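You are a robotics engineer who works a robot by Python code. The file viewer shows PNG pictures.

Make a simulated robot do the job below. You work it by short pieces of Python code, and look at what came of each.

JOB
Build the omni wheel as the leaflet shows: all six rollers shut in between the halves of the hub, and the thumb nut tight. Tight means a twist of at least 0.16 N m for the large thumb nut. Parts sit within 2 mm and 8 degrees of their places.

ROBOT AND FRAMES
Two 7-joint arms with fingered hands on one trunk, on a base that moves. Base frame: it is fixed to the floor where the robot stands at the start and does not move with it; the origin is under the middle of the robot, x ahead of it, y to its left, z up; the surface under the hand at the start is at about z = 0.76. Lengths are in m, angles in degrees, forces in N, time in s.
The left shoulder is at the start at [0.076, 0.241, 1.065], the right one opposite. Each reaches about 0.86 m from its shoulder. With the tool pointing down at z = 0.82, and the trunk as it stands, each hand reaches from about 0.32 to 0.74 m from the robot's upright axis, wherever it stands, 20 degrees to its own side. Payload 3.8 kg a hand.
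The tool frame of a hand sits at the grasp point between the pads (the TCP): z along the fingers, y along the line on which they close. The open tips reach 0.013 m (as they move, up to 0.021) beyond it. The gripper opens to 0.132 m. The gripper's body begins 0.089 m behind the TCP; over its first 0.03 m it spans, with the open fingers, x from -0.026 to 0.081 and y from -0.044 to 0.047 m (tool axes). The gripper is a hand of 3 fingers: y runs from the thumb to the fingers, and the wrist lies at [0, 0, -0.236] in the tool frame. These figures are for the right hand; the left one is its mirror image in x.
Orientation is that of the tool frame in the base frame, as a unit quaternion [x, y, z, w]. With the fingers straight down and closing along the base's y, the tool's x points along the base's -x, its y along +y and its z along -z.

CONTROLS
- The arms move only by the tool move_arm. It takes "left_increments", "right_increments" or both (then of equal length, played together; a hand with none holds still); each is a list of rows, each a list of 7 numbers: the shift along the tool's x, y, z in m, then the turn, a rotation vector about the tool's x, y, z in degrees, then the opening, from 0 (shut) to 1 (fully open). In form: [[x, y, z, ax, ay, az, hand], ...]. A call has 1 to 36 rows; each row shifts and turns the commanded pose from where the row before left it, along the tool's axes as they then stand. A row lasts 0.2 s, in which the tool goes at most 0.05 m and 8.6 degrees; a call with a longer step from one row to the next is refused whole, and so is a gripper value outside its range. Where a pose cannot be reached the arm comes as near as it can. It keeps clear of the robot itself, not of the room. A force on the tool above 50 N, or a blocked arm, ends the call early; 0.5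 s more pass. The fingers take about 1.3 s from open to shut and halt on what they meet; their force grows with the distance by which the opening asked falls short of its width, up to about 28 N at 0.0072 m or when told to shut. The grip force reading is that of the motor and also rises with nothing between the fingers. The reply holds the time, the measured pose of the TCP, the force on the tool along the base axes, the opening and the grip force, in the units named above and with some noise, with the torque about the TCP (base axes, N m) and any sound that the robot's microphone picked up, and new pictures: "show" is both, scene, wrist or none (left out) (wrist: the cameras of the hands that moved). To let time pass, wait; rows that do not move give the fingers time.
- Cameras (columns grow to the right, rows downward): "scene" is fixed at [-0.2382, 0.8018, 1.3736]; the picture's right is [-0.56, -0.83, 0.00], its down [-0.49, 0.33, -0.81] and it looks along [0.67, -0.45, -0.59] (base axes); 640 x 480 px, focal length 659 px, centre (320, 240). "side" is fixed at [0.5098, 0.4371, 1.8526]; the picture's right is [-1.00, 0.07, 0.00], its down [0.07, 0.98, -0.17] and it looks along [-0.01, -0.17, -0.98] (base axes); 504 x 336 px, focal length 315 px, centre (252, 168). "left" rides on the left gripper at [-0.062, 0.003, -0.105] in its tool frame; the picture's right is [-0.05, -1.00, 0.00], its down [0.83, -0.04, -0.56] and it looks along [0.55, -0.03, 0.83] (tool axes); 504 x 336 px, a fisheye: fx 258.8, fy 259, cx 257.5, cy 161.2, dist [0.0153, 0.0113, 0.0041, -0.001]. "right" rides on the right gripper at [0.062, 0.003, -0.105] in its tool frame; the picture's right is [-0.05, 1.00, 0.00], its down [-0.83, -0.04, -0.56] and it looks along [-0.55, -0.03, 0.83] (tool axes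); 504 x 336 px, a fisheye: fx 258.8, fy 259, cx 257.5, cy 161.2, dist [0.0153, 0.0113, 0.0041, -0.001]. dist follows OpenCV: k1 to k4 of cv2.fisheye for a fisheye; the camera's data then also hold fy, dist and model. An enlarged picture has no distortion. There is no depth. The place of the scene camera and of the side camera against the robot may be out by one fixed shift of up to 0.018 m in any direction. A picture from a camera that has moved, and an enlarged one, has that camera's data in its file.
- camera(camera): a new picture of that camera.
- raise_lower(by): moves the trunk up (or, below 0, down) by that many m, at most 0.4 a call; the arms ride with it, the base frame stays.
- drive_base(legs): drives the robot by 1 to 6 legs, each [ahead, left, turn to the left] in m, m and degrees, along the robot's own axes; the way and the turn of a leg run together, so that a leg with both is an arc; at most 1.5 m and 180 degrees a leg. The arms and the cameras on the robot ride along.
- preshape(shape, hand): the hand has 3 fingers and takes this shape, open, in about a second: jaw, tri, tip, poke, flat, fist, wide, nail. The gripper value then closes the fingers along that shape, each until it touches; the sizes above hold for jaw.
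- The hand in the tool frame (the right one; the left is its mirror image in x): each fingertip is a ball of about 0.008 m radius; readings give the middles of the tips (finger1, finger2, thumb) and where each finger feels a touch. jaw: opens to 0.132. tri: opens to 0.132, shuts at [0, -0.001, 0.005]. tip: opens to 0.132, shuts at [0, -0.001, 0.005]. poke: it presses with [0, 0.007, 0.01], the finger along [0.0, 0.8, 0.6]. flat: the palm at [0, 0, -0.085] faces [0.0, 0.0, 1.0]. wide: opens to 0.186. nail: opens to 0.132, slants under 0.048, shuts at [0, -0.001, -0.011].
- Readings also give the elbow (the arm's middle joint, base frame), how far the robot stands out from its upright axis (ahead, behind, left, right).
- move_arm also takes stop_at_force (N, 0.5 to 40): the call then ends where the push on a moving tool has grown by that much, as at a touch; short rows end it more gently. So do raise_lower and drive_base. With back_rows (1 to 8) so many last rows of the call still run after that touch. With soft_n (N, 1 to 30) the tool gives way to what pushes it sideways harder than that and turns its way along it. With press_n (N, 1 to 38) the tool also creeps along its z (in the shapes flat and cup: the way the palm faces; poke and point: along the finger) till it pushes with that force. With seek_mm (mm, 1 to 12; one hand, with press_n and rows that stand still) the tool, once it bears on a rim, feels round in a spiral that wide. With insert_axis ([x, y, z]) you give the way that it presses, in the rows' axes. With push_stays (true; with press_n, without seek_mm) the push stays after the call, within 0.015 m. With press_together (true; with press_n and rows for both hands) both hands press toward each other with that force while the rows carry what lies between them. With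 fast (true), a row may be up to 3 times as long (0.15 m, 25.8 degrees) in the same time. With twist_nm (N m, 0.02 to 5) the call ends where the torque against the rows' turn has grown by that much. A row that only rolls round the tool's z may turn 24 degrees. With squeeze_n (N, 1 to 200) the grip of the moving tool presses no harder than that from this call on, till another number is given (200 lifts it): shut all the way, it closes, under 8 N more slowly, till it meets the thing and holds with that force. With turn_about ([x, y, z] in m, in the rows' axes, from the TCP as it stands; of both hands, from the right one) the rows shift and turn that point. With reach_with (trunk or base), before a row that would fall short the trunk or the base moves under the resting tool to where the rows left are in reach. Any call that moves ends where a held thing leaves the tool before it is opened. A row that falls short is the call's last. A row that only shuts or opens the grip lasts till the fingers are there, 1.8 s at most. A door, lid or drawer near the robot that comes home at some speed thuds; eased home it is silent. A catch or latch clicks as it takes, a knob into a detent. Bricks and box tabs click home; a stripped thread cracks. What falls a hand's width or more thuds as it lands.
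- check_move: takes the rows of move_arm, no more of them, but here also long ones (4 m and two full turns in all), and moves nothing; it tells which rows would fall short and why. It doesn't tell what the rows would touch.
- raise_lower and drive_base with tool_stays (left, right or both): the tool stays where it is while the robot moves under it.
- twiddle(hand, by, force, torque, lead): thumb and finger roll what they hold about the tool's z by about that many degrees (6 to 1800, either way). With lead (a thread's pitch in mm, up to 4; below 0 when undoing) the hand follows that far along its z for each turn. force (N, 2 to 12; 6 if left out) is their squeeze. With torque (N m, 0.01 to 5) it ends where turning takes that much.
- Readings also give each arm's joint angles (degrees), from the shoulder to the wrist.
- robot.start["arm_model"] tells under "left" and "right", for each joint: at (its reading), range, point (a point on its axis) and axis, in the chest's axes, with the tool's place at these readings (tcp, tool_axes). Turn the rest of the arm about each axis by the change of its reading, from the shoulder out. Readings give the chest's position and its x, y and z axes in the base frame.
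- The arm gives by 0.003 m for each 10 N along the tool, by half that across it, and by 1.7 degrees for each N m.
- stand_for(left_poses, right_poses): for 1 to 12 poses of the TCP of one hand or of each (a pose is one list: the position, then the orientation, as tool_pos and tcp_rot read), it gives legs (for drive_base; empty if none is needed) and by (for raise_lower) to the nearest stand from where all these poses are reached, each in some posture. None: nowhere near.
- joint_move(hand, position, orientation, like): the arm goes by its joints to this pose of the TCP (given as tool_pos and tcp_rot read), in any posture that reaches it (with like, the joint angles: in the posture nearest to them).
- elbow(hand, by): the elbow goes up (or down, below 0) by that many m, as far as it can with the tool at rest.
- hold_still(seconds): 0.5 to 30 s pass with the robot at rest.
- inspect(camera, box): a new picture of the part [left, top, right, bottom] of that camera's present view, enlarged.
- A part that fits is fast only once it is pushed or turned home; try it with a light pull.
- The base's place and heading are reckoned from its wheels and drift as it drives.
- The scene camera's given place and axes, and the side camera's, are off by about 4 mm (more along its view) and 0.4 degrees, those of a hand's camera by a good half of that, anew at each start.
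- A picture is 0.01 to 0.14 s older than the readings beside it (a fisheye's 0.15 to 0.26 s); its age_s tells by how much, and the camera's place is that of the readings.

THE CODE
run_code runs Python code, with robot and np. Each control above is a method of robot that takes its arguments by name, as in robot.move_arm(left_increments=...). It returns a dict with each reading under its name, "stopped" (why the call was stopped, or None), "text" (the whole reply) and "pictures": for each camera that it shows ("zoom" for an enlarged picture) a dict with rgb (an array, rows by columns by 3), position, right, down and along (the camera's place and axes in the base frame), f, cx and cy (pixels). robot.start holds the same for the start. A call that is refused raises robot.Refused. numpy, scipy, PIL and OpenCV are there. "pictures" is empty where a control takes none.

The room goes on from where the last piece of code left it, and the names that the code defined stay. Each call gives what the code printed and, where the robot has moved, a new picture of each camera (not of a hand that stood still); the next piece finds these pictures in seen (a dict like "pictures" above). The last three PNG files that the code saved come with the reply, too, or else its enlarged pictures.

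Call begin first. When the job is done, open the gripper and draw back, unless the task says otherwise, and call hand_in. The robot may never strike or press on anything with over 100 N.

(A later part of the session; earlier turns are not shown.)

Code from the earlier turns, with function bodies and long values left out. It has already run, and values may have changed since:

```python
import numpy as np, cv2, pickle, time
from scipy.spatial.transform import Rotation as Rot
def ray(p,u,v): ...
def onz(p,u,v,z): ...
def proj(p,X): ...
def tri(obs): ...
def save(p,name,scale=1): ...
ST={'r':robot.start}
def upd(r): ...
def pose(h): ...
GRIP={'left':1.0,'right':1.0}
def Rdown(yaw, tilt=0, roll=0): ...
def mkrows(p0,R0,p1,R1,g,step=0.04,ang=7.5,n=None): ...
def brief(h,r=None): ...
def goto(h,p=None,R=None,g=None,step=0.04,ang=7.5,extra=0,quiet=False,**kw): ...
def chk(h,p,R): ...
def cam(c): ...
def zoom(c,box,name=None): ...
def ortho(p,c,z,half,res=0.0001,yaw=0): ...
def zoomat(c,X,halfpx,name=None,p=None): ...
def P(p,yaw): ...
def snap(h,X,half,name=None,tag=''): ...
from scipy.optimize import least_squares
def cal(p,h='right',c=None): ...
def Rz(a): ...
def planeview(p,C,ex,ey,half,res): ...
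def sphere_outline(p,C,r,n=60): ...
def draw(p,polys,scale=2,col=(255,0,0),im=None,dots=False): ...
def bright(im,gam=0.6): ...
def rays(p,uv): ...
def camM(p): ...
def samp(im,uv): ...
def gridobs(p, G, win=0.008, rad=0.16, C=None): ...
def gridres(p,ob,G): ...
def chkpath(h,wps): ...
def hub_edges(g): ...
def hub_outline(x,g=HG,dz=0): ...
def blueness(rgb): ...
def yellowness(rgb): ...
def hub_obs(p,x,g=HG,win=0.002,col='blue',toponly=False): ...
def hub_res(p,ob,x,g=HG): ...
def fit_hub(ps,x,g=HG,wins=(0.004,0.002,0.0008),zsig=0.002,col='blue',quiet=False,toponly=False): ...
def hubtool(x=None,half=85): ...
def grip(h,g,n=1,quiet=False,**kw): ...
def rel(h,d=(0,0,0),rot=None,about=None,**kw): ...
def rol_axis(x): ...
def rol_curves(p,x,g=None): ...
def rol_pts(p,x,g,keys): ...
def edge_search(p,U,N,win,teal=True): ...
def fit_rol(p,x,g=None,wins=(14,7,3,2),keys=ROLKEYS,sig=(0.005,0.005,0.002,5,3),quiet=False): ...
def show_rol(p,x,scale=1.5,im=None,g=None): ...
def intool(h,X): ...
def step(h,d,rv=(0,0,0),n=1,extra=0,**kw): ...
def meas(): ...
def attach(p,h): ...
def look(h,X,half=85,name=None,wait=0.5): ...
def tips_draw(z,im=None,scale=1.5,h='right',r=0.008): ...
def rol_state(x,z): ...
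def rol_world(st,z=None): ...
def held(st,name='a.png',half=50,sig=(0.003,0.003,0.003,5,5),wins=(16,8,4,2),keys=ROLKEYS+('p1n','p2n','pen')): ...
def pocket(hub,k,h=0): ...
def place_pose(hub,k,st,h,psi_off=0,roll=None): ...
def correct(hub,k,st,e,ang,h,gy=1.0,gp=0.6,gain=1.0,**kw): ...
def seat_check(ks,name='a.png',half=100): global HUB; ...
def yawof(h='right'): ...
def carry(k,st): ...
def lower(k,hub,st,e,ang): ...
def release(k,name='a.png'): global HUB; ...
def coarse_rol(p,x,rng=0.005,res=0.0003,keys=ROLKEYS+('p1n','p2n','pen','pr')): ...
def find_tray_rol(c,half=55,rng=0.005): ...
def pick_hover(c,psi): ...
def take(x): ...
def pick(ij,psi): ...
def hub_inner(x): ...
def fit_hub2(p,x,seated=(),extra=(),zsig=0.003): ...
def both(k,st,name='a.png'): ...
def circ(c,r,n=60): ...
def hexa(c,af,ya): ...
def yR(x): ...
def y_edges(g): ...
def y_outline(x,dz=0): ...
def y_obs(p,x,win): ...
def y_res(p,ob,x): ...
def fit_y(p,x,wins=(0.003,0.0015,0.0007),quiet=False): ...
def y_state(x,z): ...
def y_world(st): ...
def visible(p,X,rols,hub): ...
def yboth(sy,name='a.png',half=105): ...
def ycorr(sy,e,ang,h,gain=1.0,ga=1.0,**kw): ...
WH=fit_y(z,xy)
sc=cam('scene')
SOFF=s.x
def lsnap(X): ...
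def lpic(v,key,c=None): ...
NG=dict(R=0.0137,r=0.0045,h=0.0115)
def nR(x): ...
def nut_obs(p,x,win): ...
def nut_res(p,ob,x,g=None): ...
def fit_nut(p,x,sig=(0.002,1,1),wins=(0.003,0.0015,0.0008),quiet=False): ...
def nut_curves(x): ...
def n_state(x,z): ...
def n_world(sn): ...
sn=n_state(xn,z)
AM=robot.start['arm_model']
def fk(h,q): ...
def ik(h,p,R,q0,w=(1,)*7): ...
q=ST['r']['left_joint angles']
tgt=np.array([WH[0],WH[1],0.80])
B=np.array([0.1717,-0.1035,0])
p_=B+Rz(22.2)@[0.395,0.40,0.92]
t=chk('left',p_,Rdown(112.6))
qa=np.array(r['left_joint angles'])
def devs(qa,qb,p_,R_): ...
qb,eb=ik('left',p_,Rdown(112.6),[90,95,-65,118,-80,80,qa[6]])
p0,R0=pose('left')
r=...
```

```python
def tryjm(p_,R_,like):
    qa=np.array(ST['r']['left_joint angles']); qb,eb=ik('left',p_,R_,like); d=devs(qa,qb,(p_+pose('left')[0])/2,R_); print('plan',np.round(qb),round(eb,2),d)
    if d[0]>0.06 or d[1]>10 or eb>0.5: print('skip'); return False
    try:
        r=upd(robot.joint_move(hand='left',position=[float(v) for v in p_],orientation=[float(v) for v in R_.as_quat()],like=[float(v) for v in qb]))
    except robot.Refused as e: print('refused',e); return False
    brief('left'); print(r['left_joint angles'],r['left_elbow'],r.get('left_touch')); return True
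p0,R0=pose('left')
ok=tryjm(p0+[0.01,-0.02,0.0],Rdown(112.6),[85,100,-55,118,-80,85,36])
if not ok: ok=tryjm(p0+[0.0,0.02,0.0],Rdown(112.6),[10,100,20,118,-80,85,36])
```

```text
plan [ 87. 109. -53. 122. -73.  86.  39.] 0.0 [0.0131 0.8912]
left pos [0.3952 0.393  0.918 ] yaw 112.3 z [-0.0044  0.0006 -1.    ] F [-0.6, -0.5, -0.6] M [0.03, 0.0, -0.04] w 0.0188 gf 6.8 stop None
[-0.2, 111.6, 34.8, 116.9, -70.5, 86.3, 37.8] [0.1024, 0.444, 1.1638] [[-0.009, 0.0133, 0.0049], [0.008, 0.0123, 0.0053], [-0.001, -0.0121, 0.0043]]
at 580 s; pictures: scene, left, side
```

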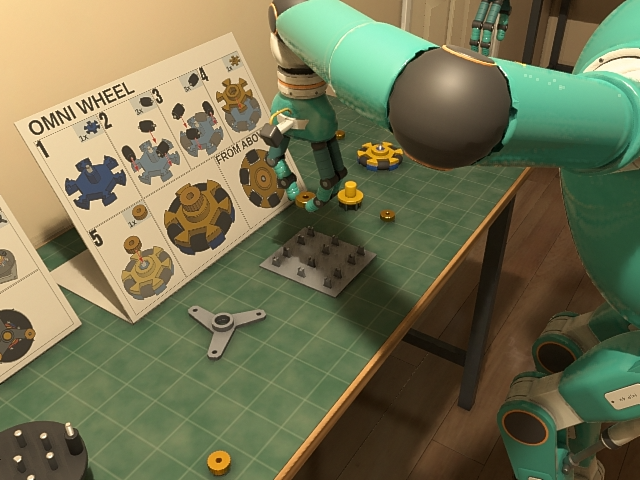

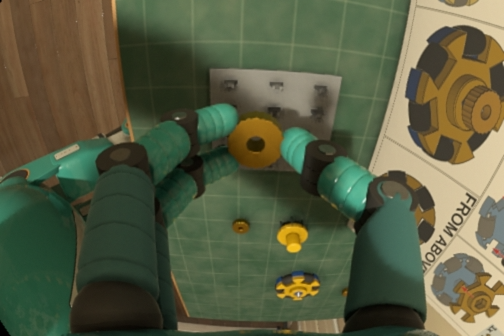

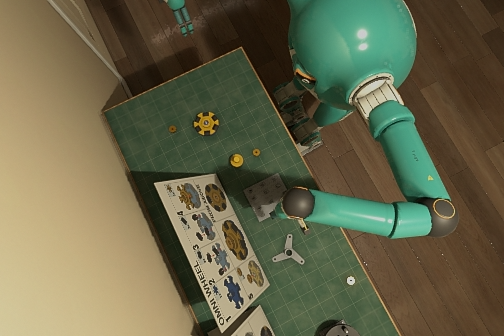

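```python
for d in ([0.012,-0.02,0.0],[0.012,-0.02,0.0],[0.012,-0.02,0.0]):
    t=chk('left',[WH[0],WH[1],0.80],Rdown(112.6)); print(t.split('\n')[0][:150])
    if 'every row' in t: break
    p0,R0=pose('left')
    if not tryjm(p0+d,Rdown(112.6),[95,90,-60,118,-80,85,42]): break
print(chk('left',[WH[0],WH[1],0.80],Rdown(112.6)))
```

```text
left hand would fall short: row 5, 6, 7, 8, 9 (row 5: joint 2 at its end (1 is at the shoulder); short by 0.016 m and 0.0 degrees; another posture of 
plan [ 96. 107. -59. 124. -73.  89.  44.] 0.0 [0.016  1.8024]
left pos [0.4068 0.372  0.9172] yaw 113.0 z [-0.0011 -0.0017 -1.    ] F [0.4, 0.2, -0.3] M [-0.01, 0.02, -0.02] w 0.0189 gf 7.3 stop None
[89.3, 106.2, -52.0, 123.6, -73.1, 88.7, 44.3] [0.1228, 0.4554, 1.1523] [[-0.0088, 0.0136, 0.0054], [0.0075, 0.0133, 0.0049], [-0.0013, -0.012, 0.0047]]
every row is in reach
every row is in reach
left fingertips at the last pose, as now bent (base frame): [[0.618, 0.066, 0.796], [0.628, 0.044, 0.796], [0.656, 0.069, 0.797]]
at 584 s; pictures: scene, left, side
```

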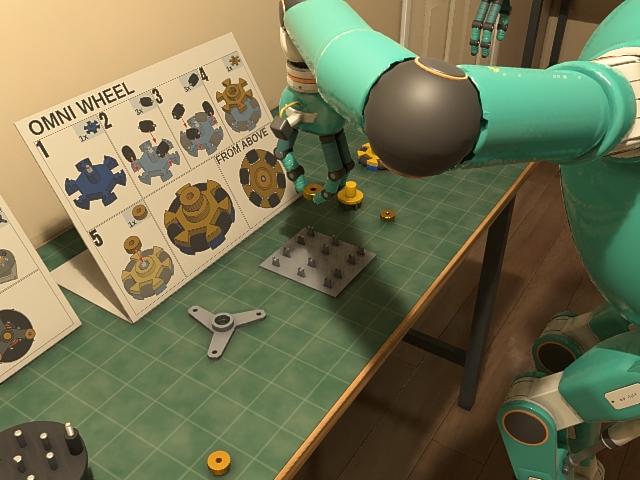

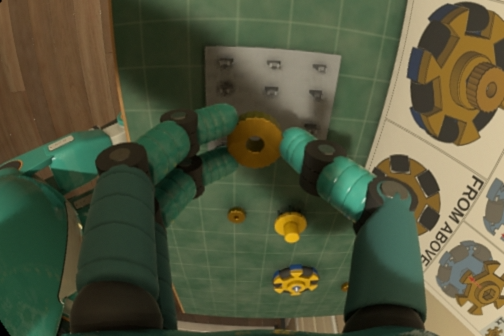

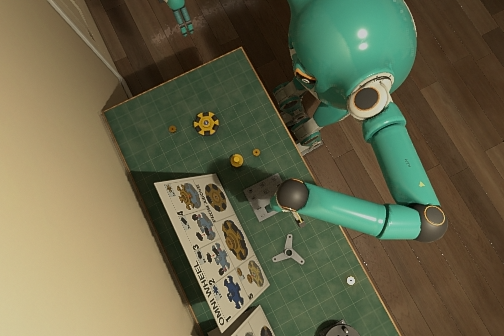

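```python
goto('left',[0.52,0.17,0.90],Rdown(112.6),step=0.02,quiet=True)
r=goto('left',[WH[0],WH[1],0.85],Rdown(112.6),step=0.015); print(r['left_joint angles'],r['left_elbow'])
z=look('left',WH[:3],90)
best=None
for dx in np.arange(-0.012,0.0121,0.004):
  for dy in np.arange(-0.012,0.0121,0.004):
    x=WH+[dx,dy,0,0,0,0]; n=len(y_obs(z,x,0.0015))
    if best is None or n>best[0]: best=(n,x)
print(best); WH=fit_y(z,best[1])
zn=look('left',n_world(sn)[:3],50,wait=0); xn=fit_nut(zn,n_world(sn),sig=(0.001,1,1),wins=(0.0015,0.0008)); print(n_state(xn,zn),sn)
save(np.hstack([draw(dict(z,rgb=bright(z['rgb'],0.7)),[y_outline(WH)],1.5),draw(dict(zn,rgb=bright(zn['rgb'],0.7)),nut_curves(xn),1.5,dots=True)]),'a.png')
zoomat('scene',WH[:3]+[0,0,0.0],50,'b.png');
```

```text
left pos [0.6406 0.0608 0.8487] yaw 112.3 z [ 0. -0. -1.] F [-0.5, 0.4, -0.9] M [0.01, 0.01, 0.01] w 0.0189 gf 6.9 stop None
[108.6, 33.2, -67.0, 88.8, -94.4, 95.6, 78.6] [0.4496, 0.2883, 1.0587]
(68, array([ 0.6368,  0.0661,  0.7819, 31.1152, -0.1566, -0.2016]))
yellow fit [ 0.6389  0.0644  0.7815 30.9269 -0.2833  0.4828] n 112 mad 0.097
nut fit [ 0.639   0.0601  0.8462 -2.1259 -0.4186] n [139  45] mad 0.88
(array([0.0001, 0.0017, 0.0025]), array([-0.0371, -0.0073, -0.9993])) (array([0.0005, 0.002 , 0.0025]), array([-0.0145,  0.0109, -0.9998]))
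at 590 s; pictures: scene, left, side, a.png, b.png
```

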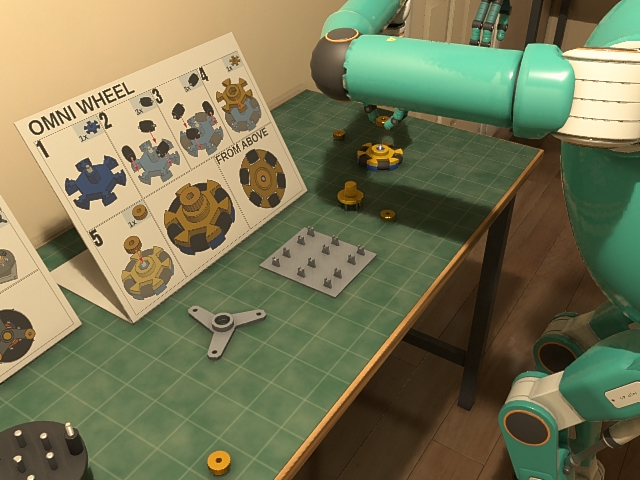

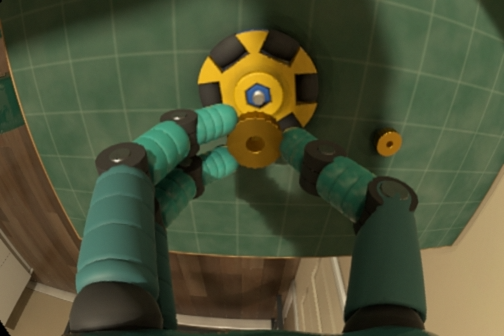

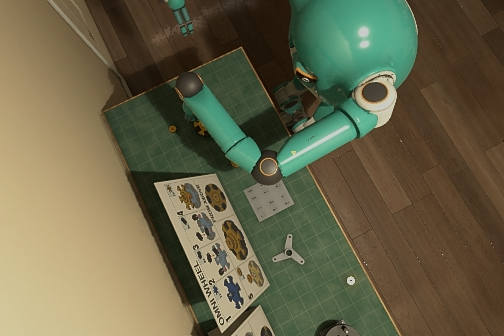

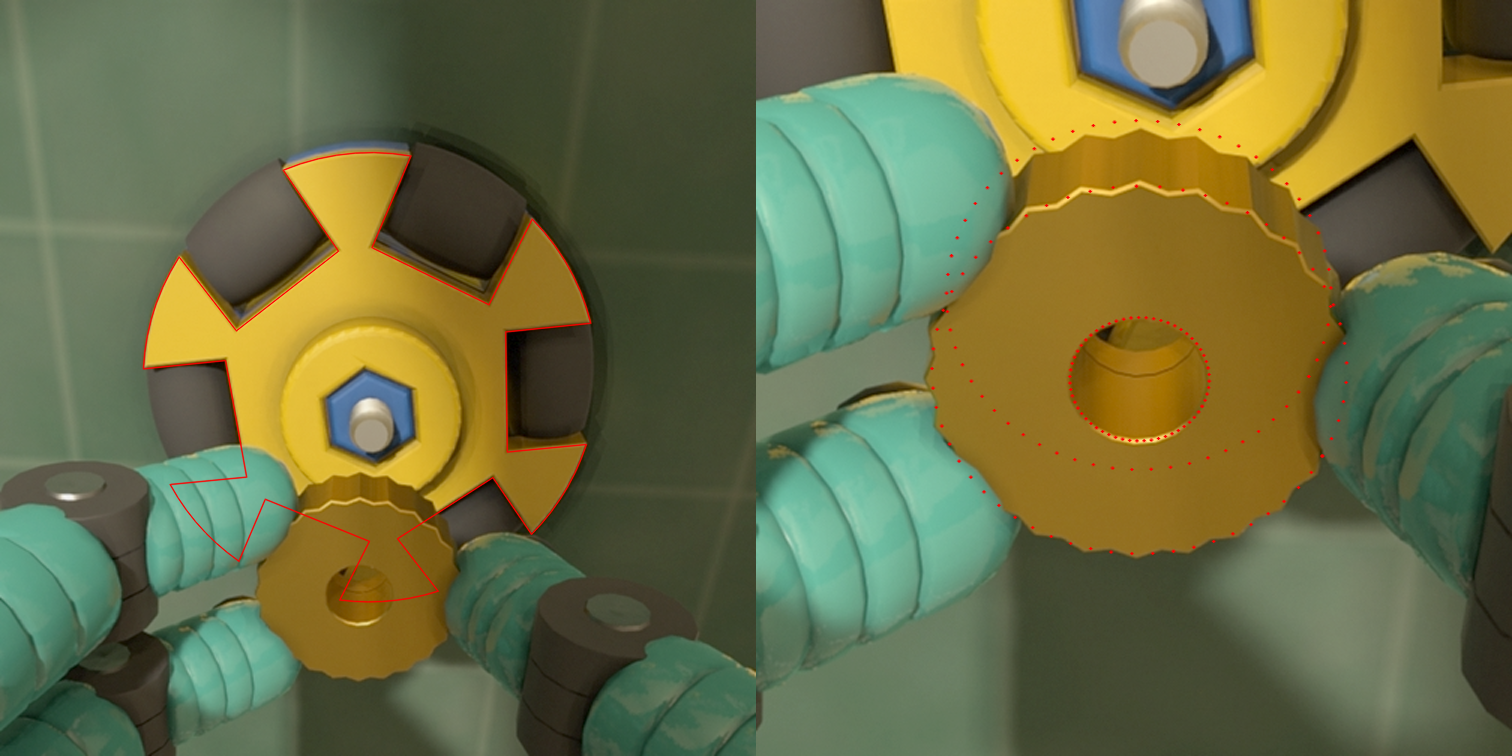

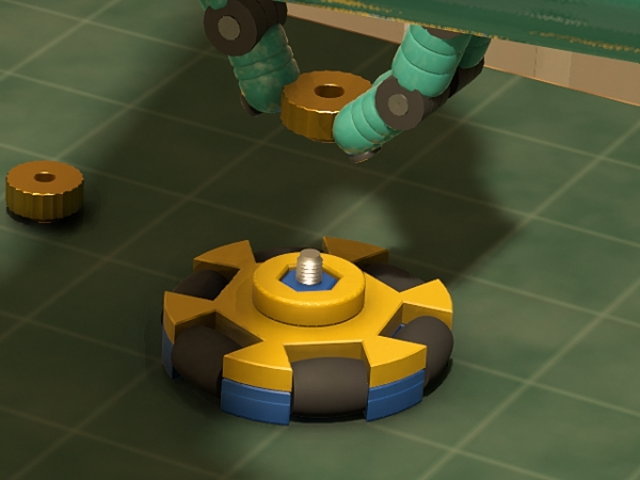

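```python
sn=(0.5*(sn[0]+n_state(xn,zn)[0]),0.5*(sn[1]+n_state(xn,zn)[1]))
r=upd(robot.preshape(shape='poke',hand='right')); print([l for l in r['text'].split('\n') if l.startswith('right')])
p,R=pose('right')
scc=dict(sc,position=sc['position']+SOFF); print(proj(scc,p))
print(chk('right',[0.68,-0.14,0.87],Rdown(-45)))
goto('right',[0.68,-0.14,0.87],Rdown(-45),g=1.0)
print(ST['r']['right_fingertips'])
zoomat('scene',pose('right')[0]+[0,0,0.03],70,'a.png');
```

```text
['right_tool_pos: [0.6887, -0.2624, 0.9189]', 'right_tcp_rot: [-0.19, 0.982, 0.002, 0.002]', 'right_ft_force: [0.5, 0.5, -0.3]', 'right_moment: [0.0, 0.0, 0.01]', 'right_width: 0.0', 'right_grip_force: 0.0', 'right_shape: poke', 'right_fingertips: [[0.0123, 0.0142, -0.0186], [-0.0125, 0.0147, -0.0193], [0.0005, 0.0277, -0.0142]]', 'right_joint angles: [98.2, 100.5, -62.0, 120.8, 104.4, -88.9, -44.1]', 'right_elbow: [0.5505, -0.5271, 1.1502]']
[[489.6798  44.4566]]
every row is in reach
right fingertips at the last pose, as now bent (base frame): [[0.68, -0.12, 0.888], [0.698, -0.136, 0.889], [0.698, -0.12, 0.883]]
right pos [ 0.6797 -0.1382  0.869 ] yaw -44.9 z [-0.0049 -0.0066 -1.    ] F [-0.1, 0.0, -0.7] M [0.0, 0.01, -0.01] w 0.0 gf 0.2 stop None
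[[0.0127, 0.0154, -0.0207], [-0.0121, 0.0166, -0.0204], [0.0001, 0.0271, -0.0158]]
at 594 s; pictures: scene, right, side, a.png
```

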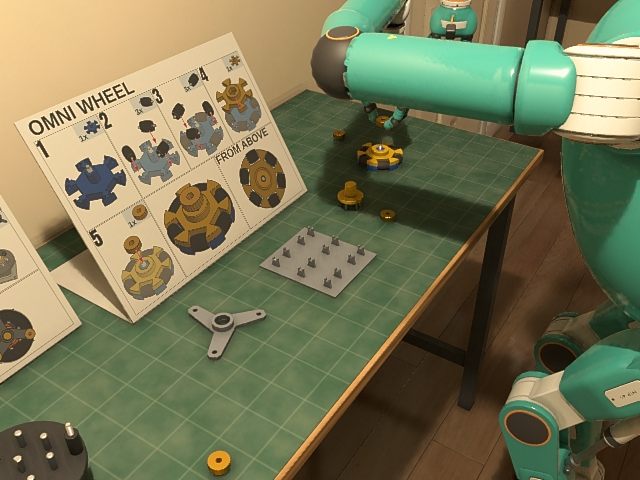

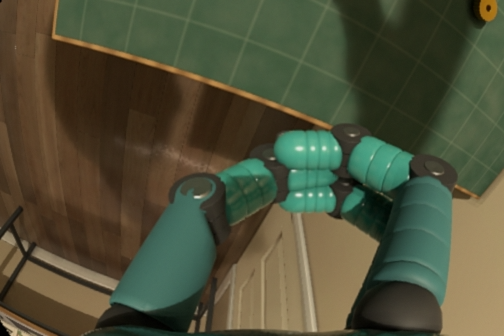

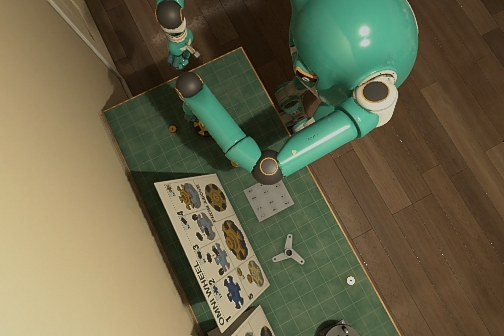

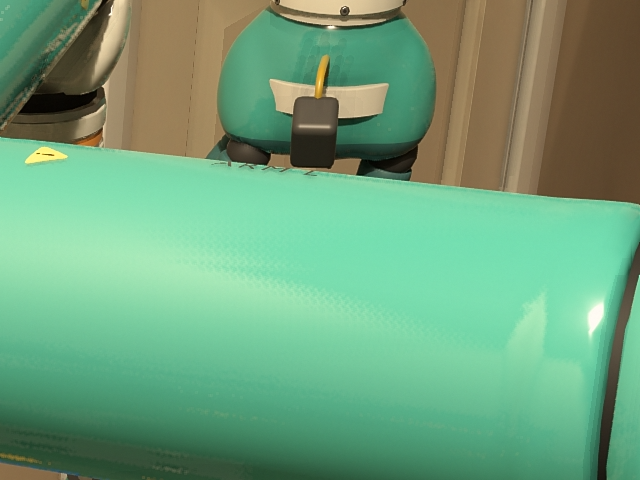

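```python
upd(robot.preshape(shape='jaw',hand='right')); GRIP['right']=1.0
NG['h']=0.0112; STUD=0.0157
def nboth(sn,name='a.png',refit=True):
    global WH
    upd(robot.hold_still(seconds=0.5)); x0=n_world(sn)
    z=look('left',WH[:3],95,wait=0); w=fit_y(z,np.r_[WH[:4],0,0],quiet=True)
    zn=look('left',x0[:3],50,wait=0); xn=fit_nut(zn,x0,sig=(0.0005,0.7,0.7),wins=(0.0015,0.0008),quiet=True) if refit else x0
    bot=xn[:3]-nR(xn)[:,2]*NG['h']; e=bot-(w[:3]+[0,0,STUD])
    print('wheel',w,'nut bottom - stud top mm',np.round(e*1000,2),'tilt',np.round(xn[3:],1),'in tool',np.round(n_state(xn,zn)[0]*1000,1),'F',ST['r'].get('left_mean force'))
    im=draw(dict(zn,rgb=bright(zn['rgb'],0.7)),nut_curves(xn),1.5,dots=True); im=draw(zn,[circ(w[:3]+[0,0,STUD],0.0033)],1.5,(0,255,255),im,dots=True)
    save(np.hstack([cv2.resize(draw(dict(z,rgb=bright(z['rgb'],0.7)),[y_outline(w)],1.5),(756,756)),im]),name)
    assert np.abs(w[:3]-WH[:3]).max()<0.005
    WH=np.r_[w[:2],WH[2]*0.7+0.3*w[2],w[3],0,0]
    return n_state(xn,zn),e,xn
sn,e,xn=nboth(sn)
tl=np.degrees(np.cross([0,0,1],pose('left')[1].apply(sn[1])))
rel('left',[-e[0],-e[1],0.014-e[2]],rot=-0.7*tl,about=xn[:3]-[0,0,NG['h']],step=0.008,quiet=True)
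sn,e,xn=nboth(sn,'b.png')
rel('left',[-e[0],-e[1],0.003-e[2]],step=0.004,stop_at_force=3,quiet=True)
sn,e,xn=nboth(sn)
for it in range(3):
    if np.hypot(*e[:2])<0.0005: break
    assert np.abs(e[:2]).max()<0.003
    rel('left',[-e[0]*0.8,-e[1]*0.8,0],quiet=True); sn,e,xn=nboth(sn)
zoomat('scene',WH[:3]+[0,0,0.01],40,'c.png');
```

```text
wheel [ 0.6389  0.0644  0.7817 30.9502  0.4241  0.6664] nut bottom - stud top mm [-0.01 -4.66 37.24] tilt [-1.4 -0.6] in tool [0.3 1.9 2.8] F [-0.09, 0.29, -0.36]
wheel [ 0.6389  0.0645  0.7814 30.9617  0.5326  0.2526] nut bottom - stud top mm [-0.33 -0.54 15.04] tilt [-1.4 -1.1] in tool [0.3 2.  2.4] F [-0.1, -0.01, -0.39]
wheel [ 0.6393  0.0639  0.7815 30.9593  0.2305  0.5024] nut bottom - stud top mm [-0.47  1.32  3.84] tilt [-0.2 -0.2] in tool [0.2 2.  2.6] F [-0.25, -0.06, -0.16]
wheel [ 0.6373  0.0624  0.7818 30.939   0.4154  0.1578] nut bottom - stud top mm [0.32 0.68 3.94] tilt [0.2 0.1] in tool [0.2 2.  2.5] F [-0.28, -0.21, -0.76]
wheel [ 0.6377  0.0632  0.7818 30.9303  0.4178  0.1502] nut bottom - stud top mm [-0.27 -0.09  3.87] tilt [0.4 0.3] in tool [0.1 2.1 2.4] F [-0.13, 0.14, -0.45]
at 600 s; pictures: scene, right, left, side, b.png, a.png, c.png
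```

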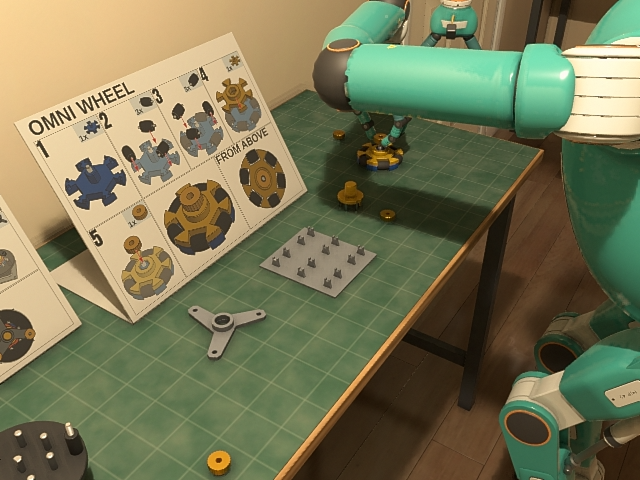

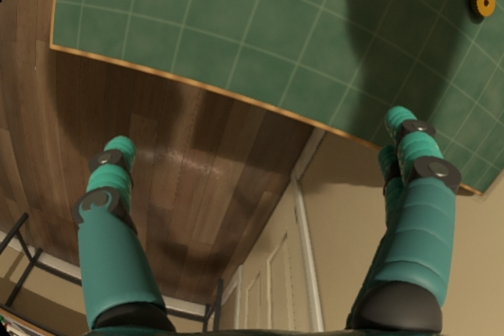

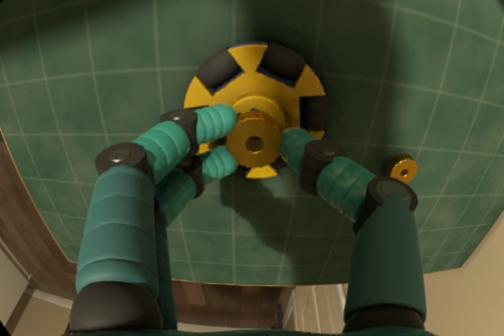

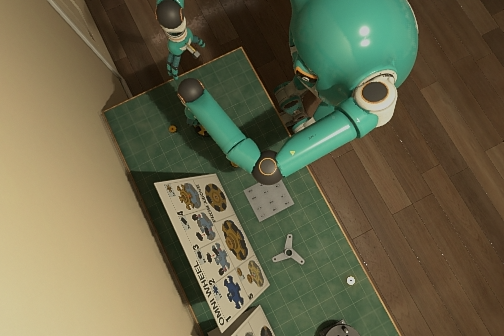

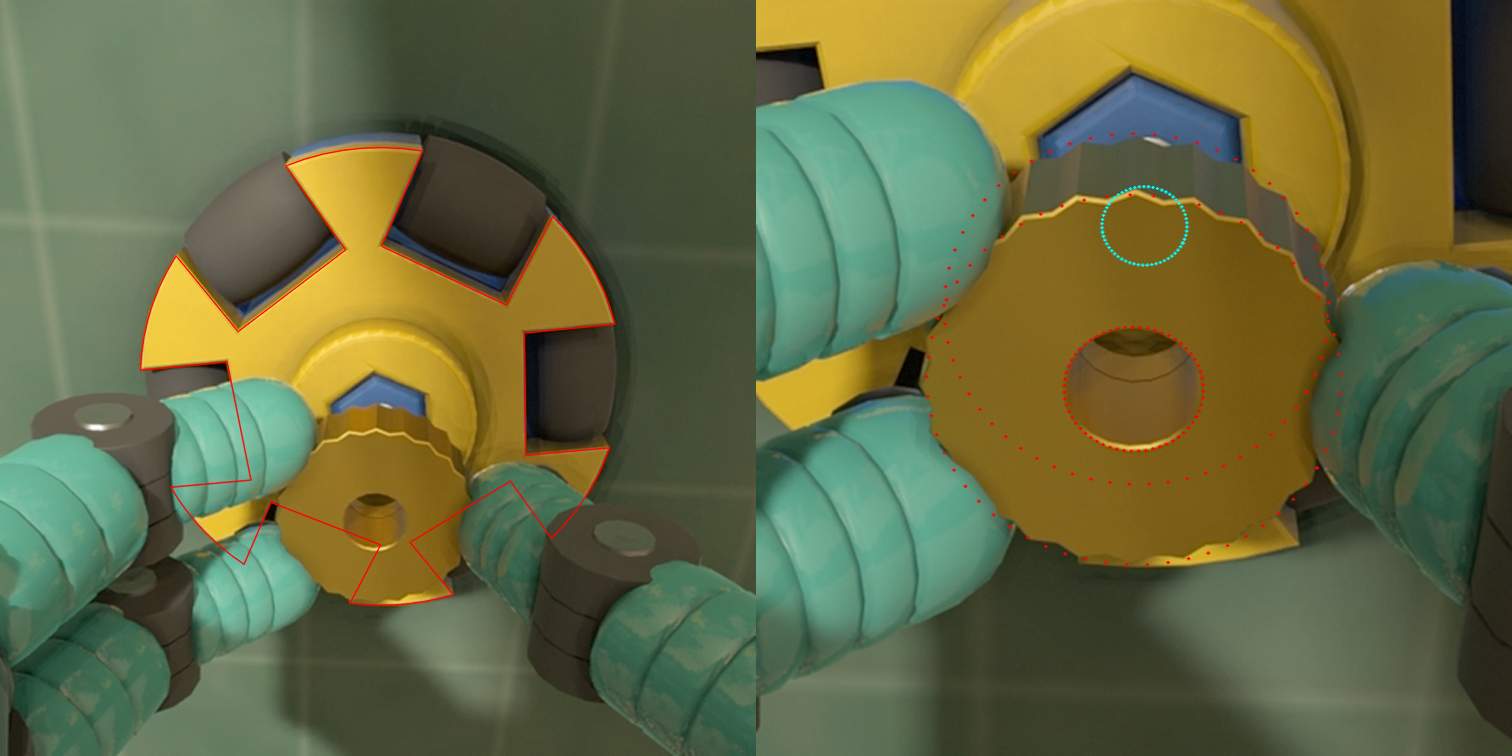

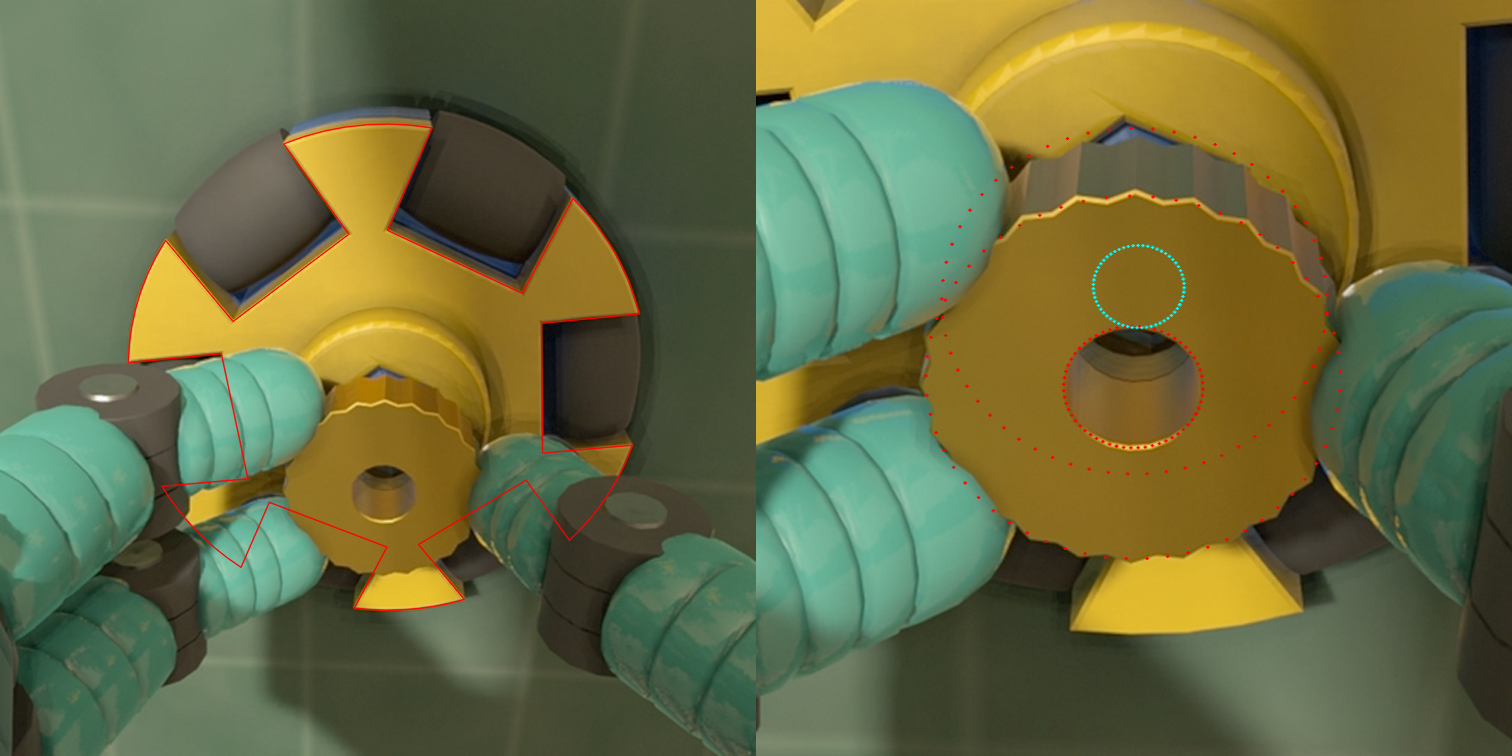

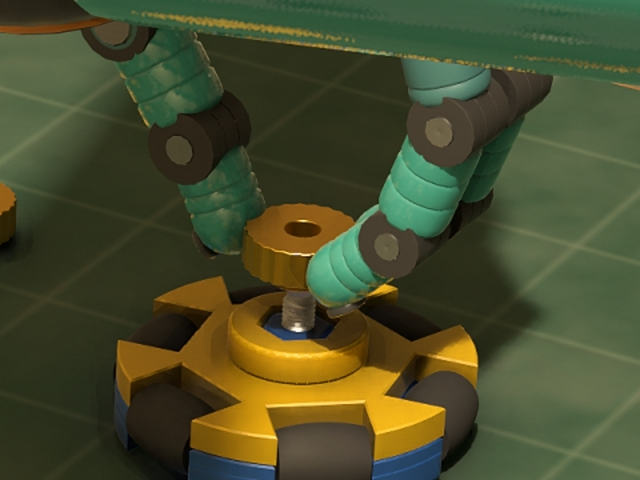

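```python
r=rel('left',[0,0,-0.010],step=0.001,stop_at_force=3); print([l for l in r['text'].split('\n') if 'sound' in l or 'heard' in l])
sn,e,xn=nboth(sn)
zoomat('scene',WH[:3]+[0,0,0.01],40,'c.png');
```

```text
STOPPED stopped in row 10 (left hand): the force on the tool changed by as much as was asked; the commanded pose now lies on the row's line, as far along as the tool got
left pos [0.6404 0.0642 0.8075] yaw 112.3 z [-0.0094  0.0183 -0.9998] F [0.1, 0.1, 2.1] M [0.01, 0.0, -0.03] w 0.0188 gf 7.1 stop stopped in row 10 (left hand): the force on the tool changed by as much as was asked; the commanded pose now lies on the row's line, as far along as the tool got
[]
wheel [ 0.6379  0.0649  0.7817 30.9342  0.2957  0.2952] nut bottom - stud top mm [ 0.47 -1.48 -3.19] tilt [-0.3  0.2] in tool [0.  2.1 2.1] F [0.04, -0.05, 0.59]
at 604 s; pictures: scene, left, side, a.png, c.png
```

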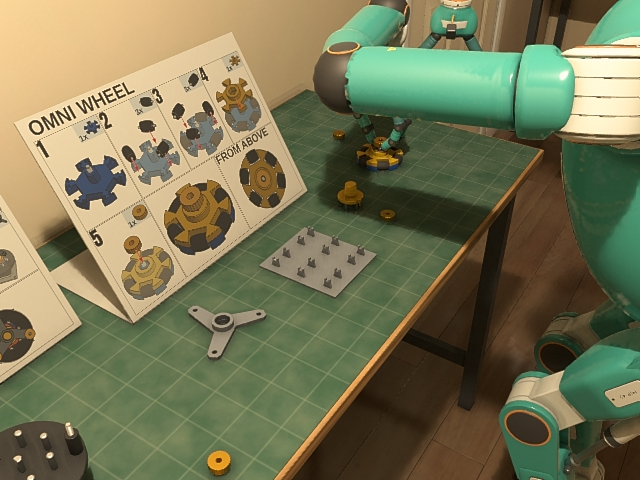

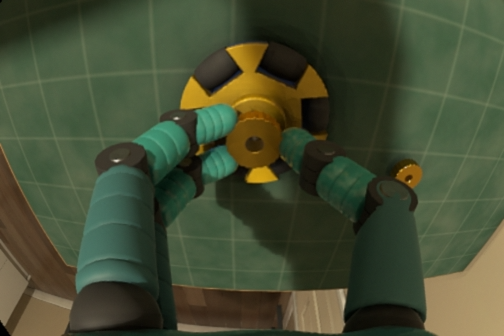

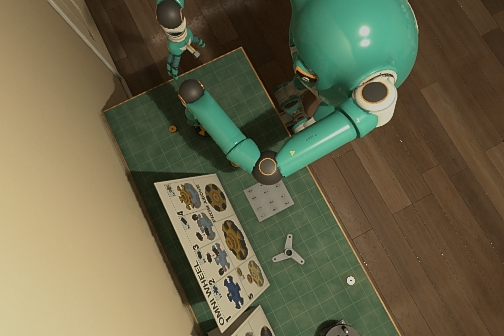

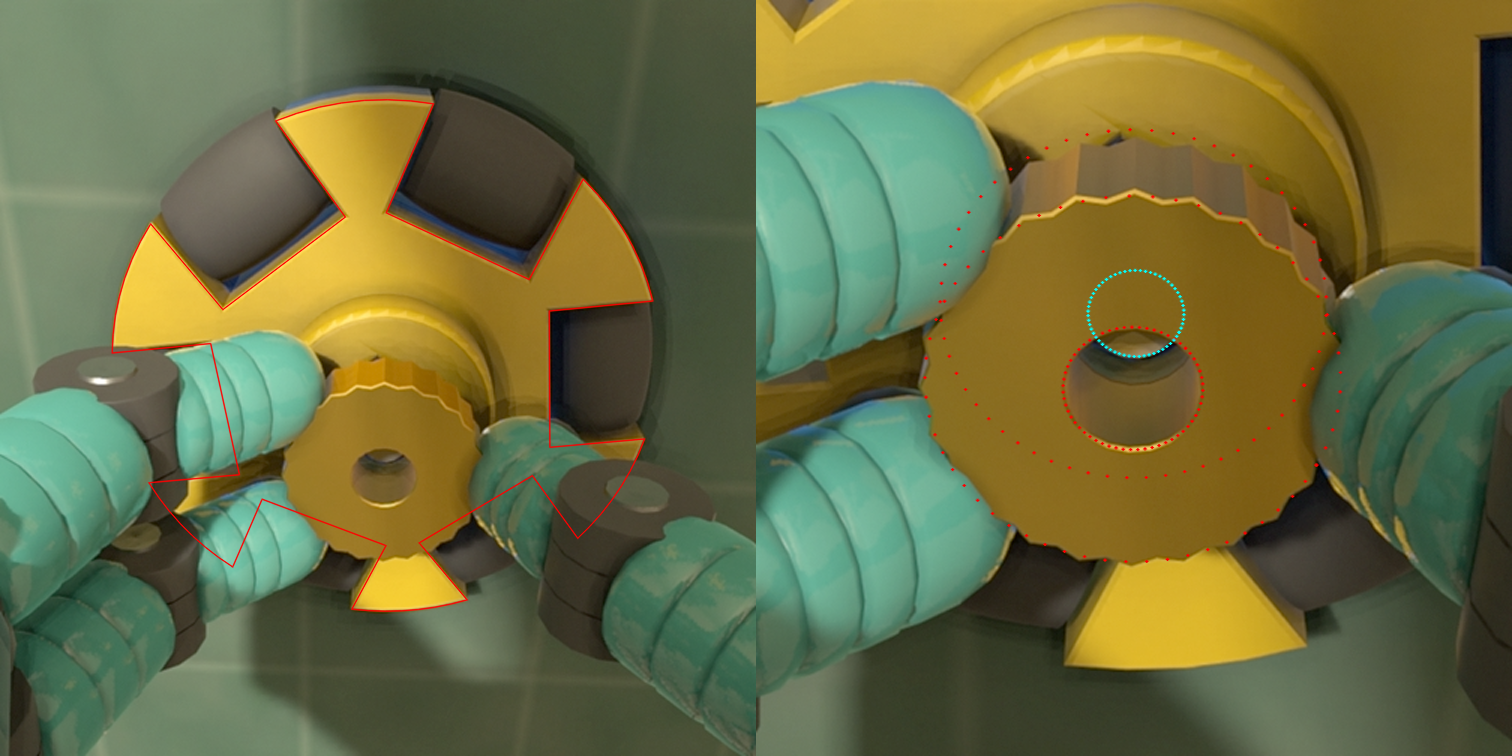

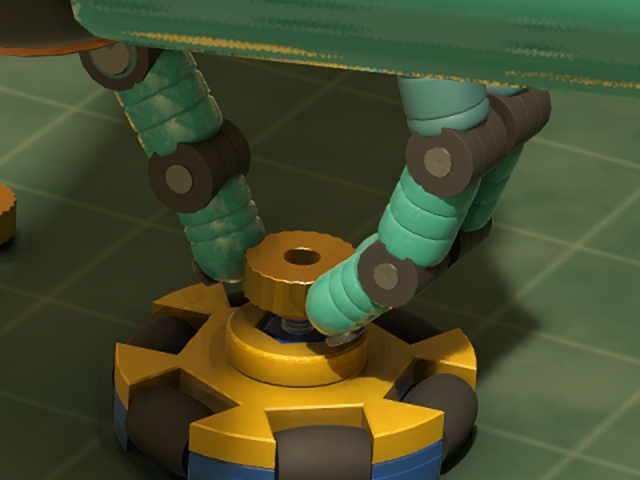

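```python
goto('right',[0.70,-0.20,0.88],Rdown(-45),quiet=True)
def sounds(r): return [l for l in r['text'].split('\n') if not l.startswith(('left','right','time','trunk','robot x','stands','chest'))]
def turn_rows(h,deg,about,n,dz=0.0):
    p,R=pose(h); rows=[]; dR=Rot.from_euler('z',deg/n,degrees=True); c=np.array(about)
    for i in range(n):
        p2=c+dR.apply(p-c)+[0,0,dz/n]; R2=dR*R
        rows.append([*map(float,R.inv().apply(p2-p)),*map(float,np.degrees((R.inv()*R2).as_rotvec())),float(GRIP[h])]); p,R=p2,R2
    return rows
rel('left',[-0.0002,0.0006,0],quiet=True)
c=n_world(sn)[:3]; z0=pose('left')[0][2]
r=upd(robot.move_arm(left_increments=[[0,0,0,0,0,0,0.0]]*3+turn_rows('left',-120,c,16),press_n=2.5,twist_nm=0.12)); brief('left'); print(sounds(r),r.get('left_touch'))
sn,e,xn=nboth(sn)
zoomat('scene',WH[:3]+[0,0,0.01],40,'c.png');
```

```text
left pos [0.6367 0.0622 0.8063] yaw -7.8 z [ 0.0223  0.0045 -0.9997] F [-1.7, 1.1, 1.9] M [0.02, 0.02, 0.03] w 0.0187 gf 6.9 stop None
[] [[-0.0086, 0.0127, 0.005], [0.0076, 0.0128, 0.0049], [0.0004, -0.0114, 0.0046]]
wheel [ 0.6378  0.0647  0.7827 31.183  -1.8683  2.6237] nut bottom - stud top mm [-1.38 -0.15 -5.21] tilt [-0.   0.5] in tool [0.5 2.3 1.9] F [-2.55, 1.06, 2.77]
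at 609 s; pictures: scene, right, left, side, a.png, c.png
```

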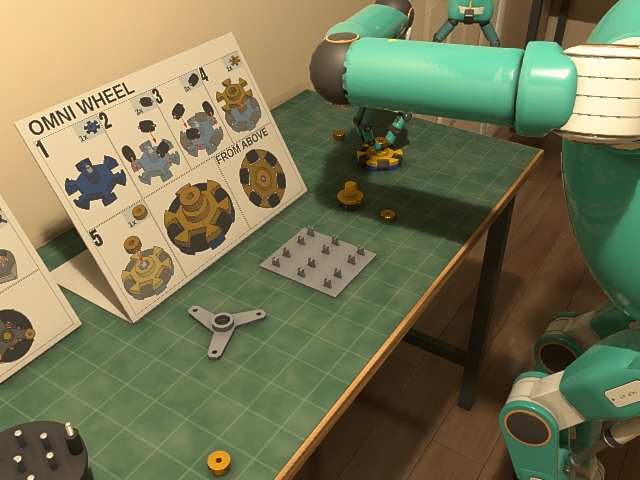

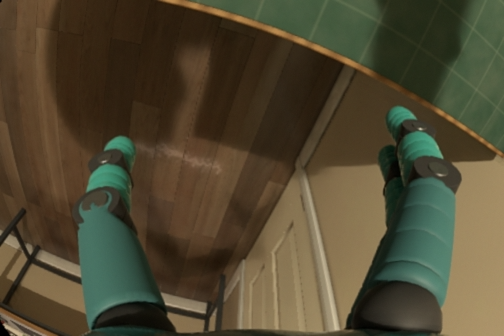

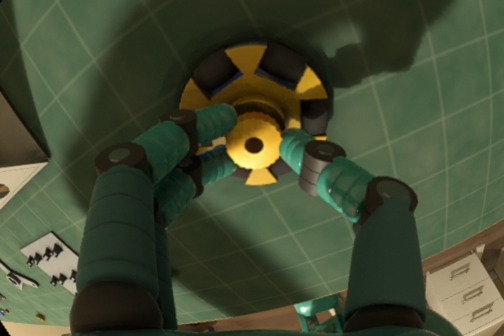

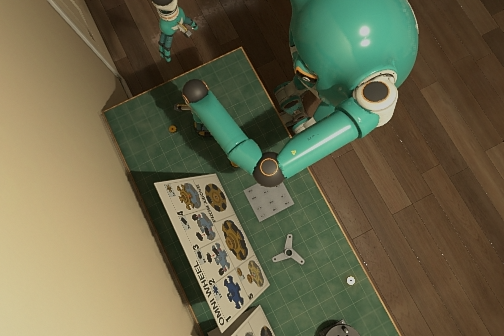

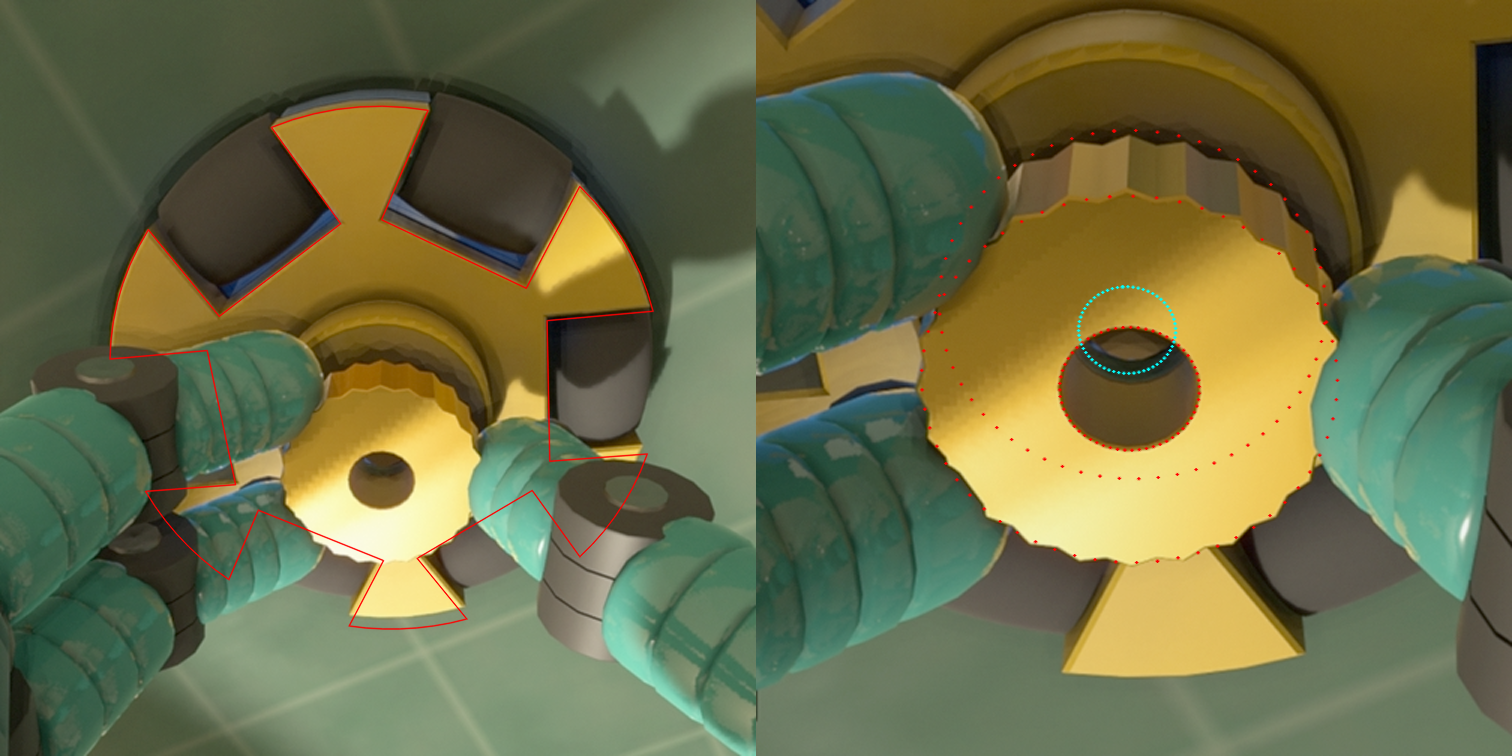

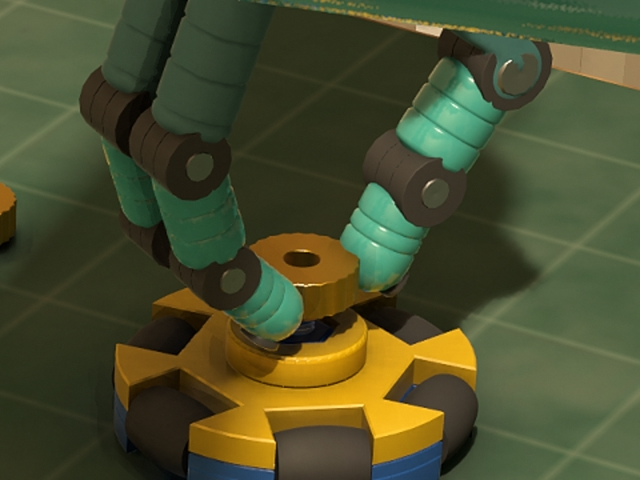

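```python
r=robot.hold_still(seconds=1.0); upd(r)
print(r['text'])
zoomat('scene',np.array(WH[:3])+[0,0,0.01],40,'c.png')
```

```text
time_s: 610.5
left_tool_pos: [0.6367, 0.0623, 0.8063]
left_tcp_rot: [0.068, 0.998, 0.003, 0.011]
left_ft_force: [-2.3, 1.3, 2.0]
left_mean force: [-2.52, 0.78, 2.39]
left_moment: [0.0, -0.01, 0.08]
left_width: 0.019
left_grip_force: 7.2
left_shape: tip
left_fingertips: [[-0.0116, 0.0194, 0.005], [0.0122, 0.0176, 0.0056], [-0.0007, -0.0179, 0.0041]]
left_touch: [[-0.0089, 0.0125, 0.0048], [0.0081, 0.013, 0.0051], [0.0001, -0.011, 0.0035]]
left_joint angles: [107.1, 34.0, -74.3, 90.4, -96.3, 87.6, -40.4]
left_elbow: [0.4444, 0.2958, 1.0574]
right_tool_pos: [0.6998, -0.1995, 0.88]
right_tcp_rot: [0.381, 0.925, 0.001, 0.002]
right_ft_force: [0.3, -0.8, 0.1]
right_mean force: [0.01, -0.07, 0.16]
right_moment: [-0.01, -0.02, -0.05]
right_width: 0.1316
right_grip_force: 0.0
right_shape: jaw
right_fingertips: [[0.0119, 0.0743, 0.0051], [-0.0119, 0.0745, 0.0049], [0.0001, -0.0749, 0.0043]]
right_joint angles: [96.2, 87.2, -63.6, 117.0, 97.2, -87.9, 30.5]
right_elbow: [0.5962, -0.4826, 1.1228]
trunk travel left (down, up): [-0.38, 0.102]
robot x, y, heading: [0.1719, -0.1039, 22.2]
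stands out: [0.576, 0.28, 0.327, 0.579]
chest position: [0.2059, -0.0913, 1.0791]
chest axes: [[0.8311, 0.3371, -0.4423], [-0.376, 0.9266, -0.0002], [0.4098, 0.1664, 0.8969]]
at 610 s; pictures: scene, side, c.png
```

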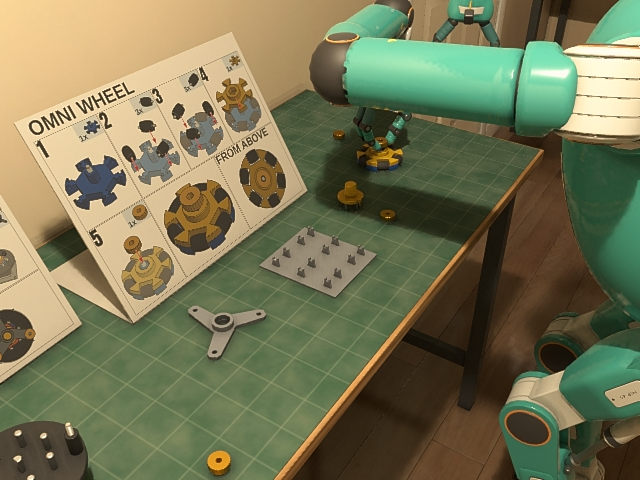

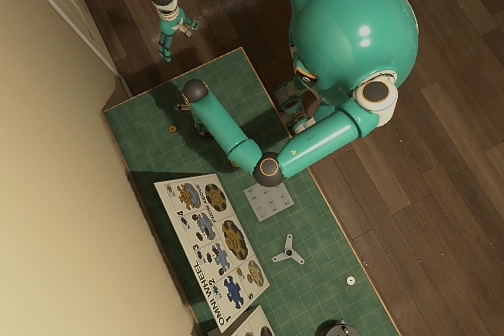

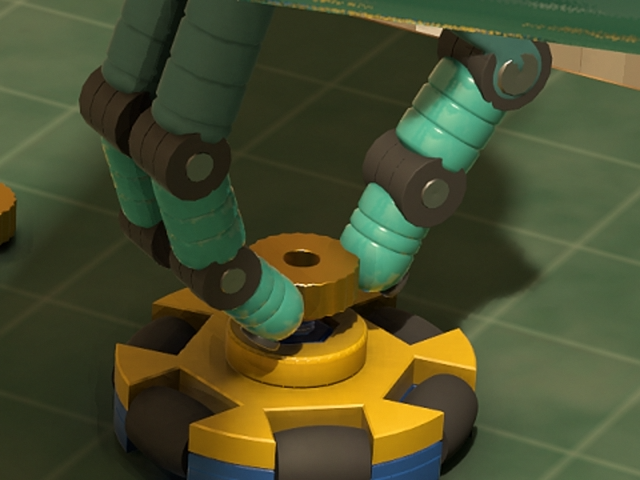

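```python
p,R=pose('left'); print(p,R.as_euler('xyz',degrees=True)); print(sn)
xn=n_world(sn); print(xn, WH)
c=np.array([WH[0],WH[1],p[2]])
print('nut axis',xn[:3])
```

```text
[0.6367 0.0623 0.8063] [179.5714   1.2338 172.1996]
(array([0.0005, 0.0023, 0.0019]), array([-0.0296,  0.0091, -0.9995]))
[ 0.6365  0.0647  0.8044 -0.0289  0.4734] [ 0.6378  0.0647  0.782  31.183   0.      0.    ]
nut axis [0.6365 0.0647 0.8044]
at 610 s; pictures: none, as the robot has not moved
```

```python
rows=turn_rows('left',-110,xn[:3],14,dz=-0.0004)
r=upd(robot.move_arm(left_increments=rows+[[0,0,0,0,0,0,0]]*3,press_n=2.5,twist_nm=0.12))
print(r['stopped']); print(r['text'])
zoomat('scene',np.array(WH[:3])+[0,0,0.01],40,'c.png')
```

```text
None
time_s: 614.3
left_tool_pos: [0.6347, 0.0657, 0.8067]
left_tcp_rot: [0.855, 0.518, -0.008, 0.012]
left_ft_force: [0.8, 0.7, 0.8]
left_mean force: [1.24, 1.13, 2.13]
left_moment: [0.02, 0.0, 0.06]
left_width: 0.0186
left_grip_force: 5.8
left_shape: tip
left_fingertips: [[-0.0124, 0.019, 0.0066], [0.0122, 0.0176, 0.0056], [-0.0007, -0.0179, 0.0041]]
left_touch: [[-0.0096, 0.0138, 0.0053], [0.008, 0.0127, 0.0049], [0.0006, -0.0112, 0.0046]]
left_joint angles: [108.0, 35.3, -75.8, 89.8, -92.9, 85.4, -151.9]
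left_elbow: [0.4443, 0.3015, 1.0601]
right_tool_pos: [0.7001, -0.1995, 0.8797]
right_tcp_rot: [0.381, 0.925, 0.001, 0.001]
right_ft_force: [-0.1, 0.4, 0.0]
right_mean force: [0.14, 0.01, -0.1]
right_moment: [-0.01, 0.05, 0.0]
right_width: 0.1316
right_grip_force: 0.0
right_shape: jaw
right_fingertips: [[0.0119, 0.0743, 0.0051], [-0.0119, 0.0745, 0.0049], [0.0001, -0.0749, 0.0043]]
right_joint angles: [96.2, 87.2, -63.6, 117.0, 97.2, -87.9, 30.5]
right_elbow: [0.5962, -0.4826, 1.1228]
left joints allow a turn about the tool's z of: [20.0, -320.0]
trunk travel left (down, up): [-0.38, 0.102]
robot x, y, heading: [0.1719, -0.1039, 22.2]
stands out: [0.55, 0.28, 0.332, 0.579]
chest position: [0.2063, -0.0913, 1.079]
chest axes: [[0.8309, 0.3371, -0.4427], [-0.3759, 0.9266, 0.0], [0.4102, 0.1665, 0.8967]]
at 614 s; pictures: scene, left, side, c.png
```

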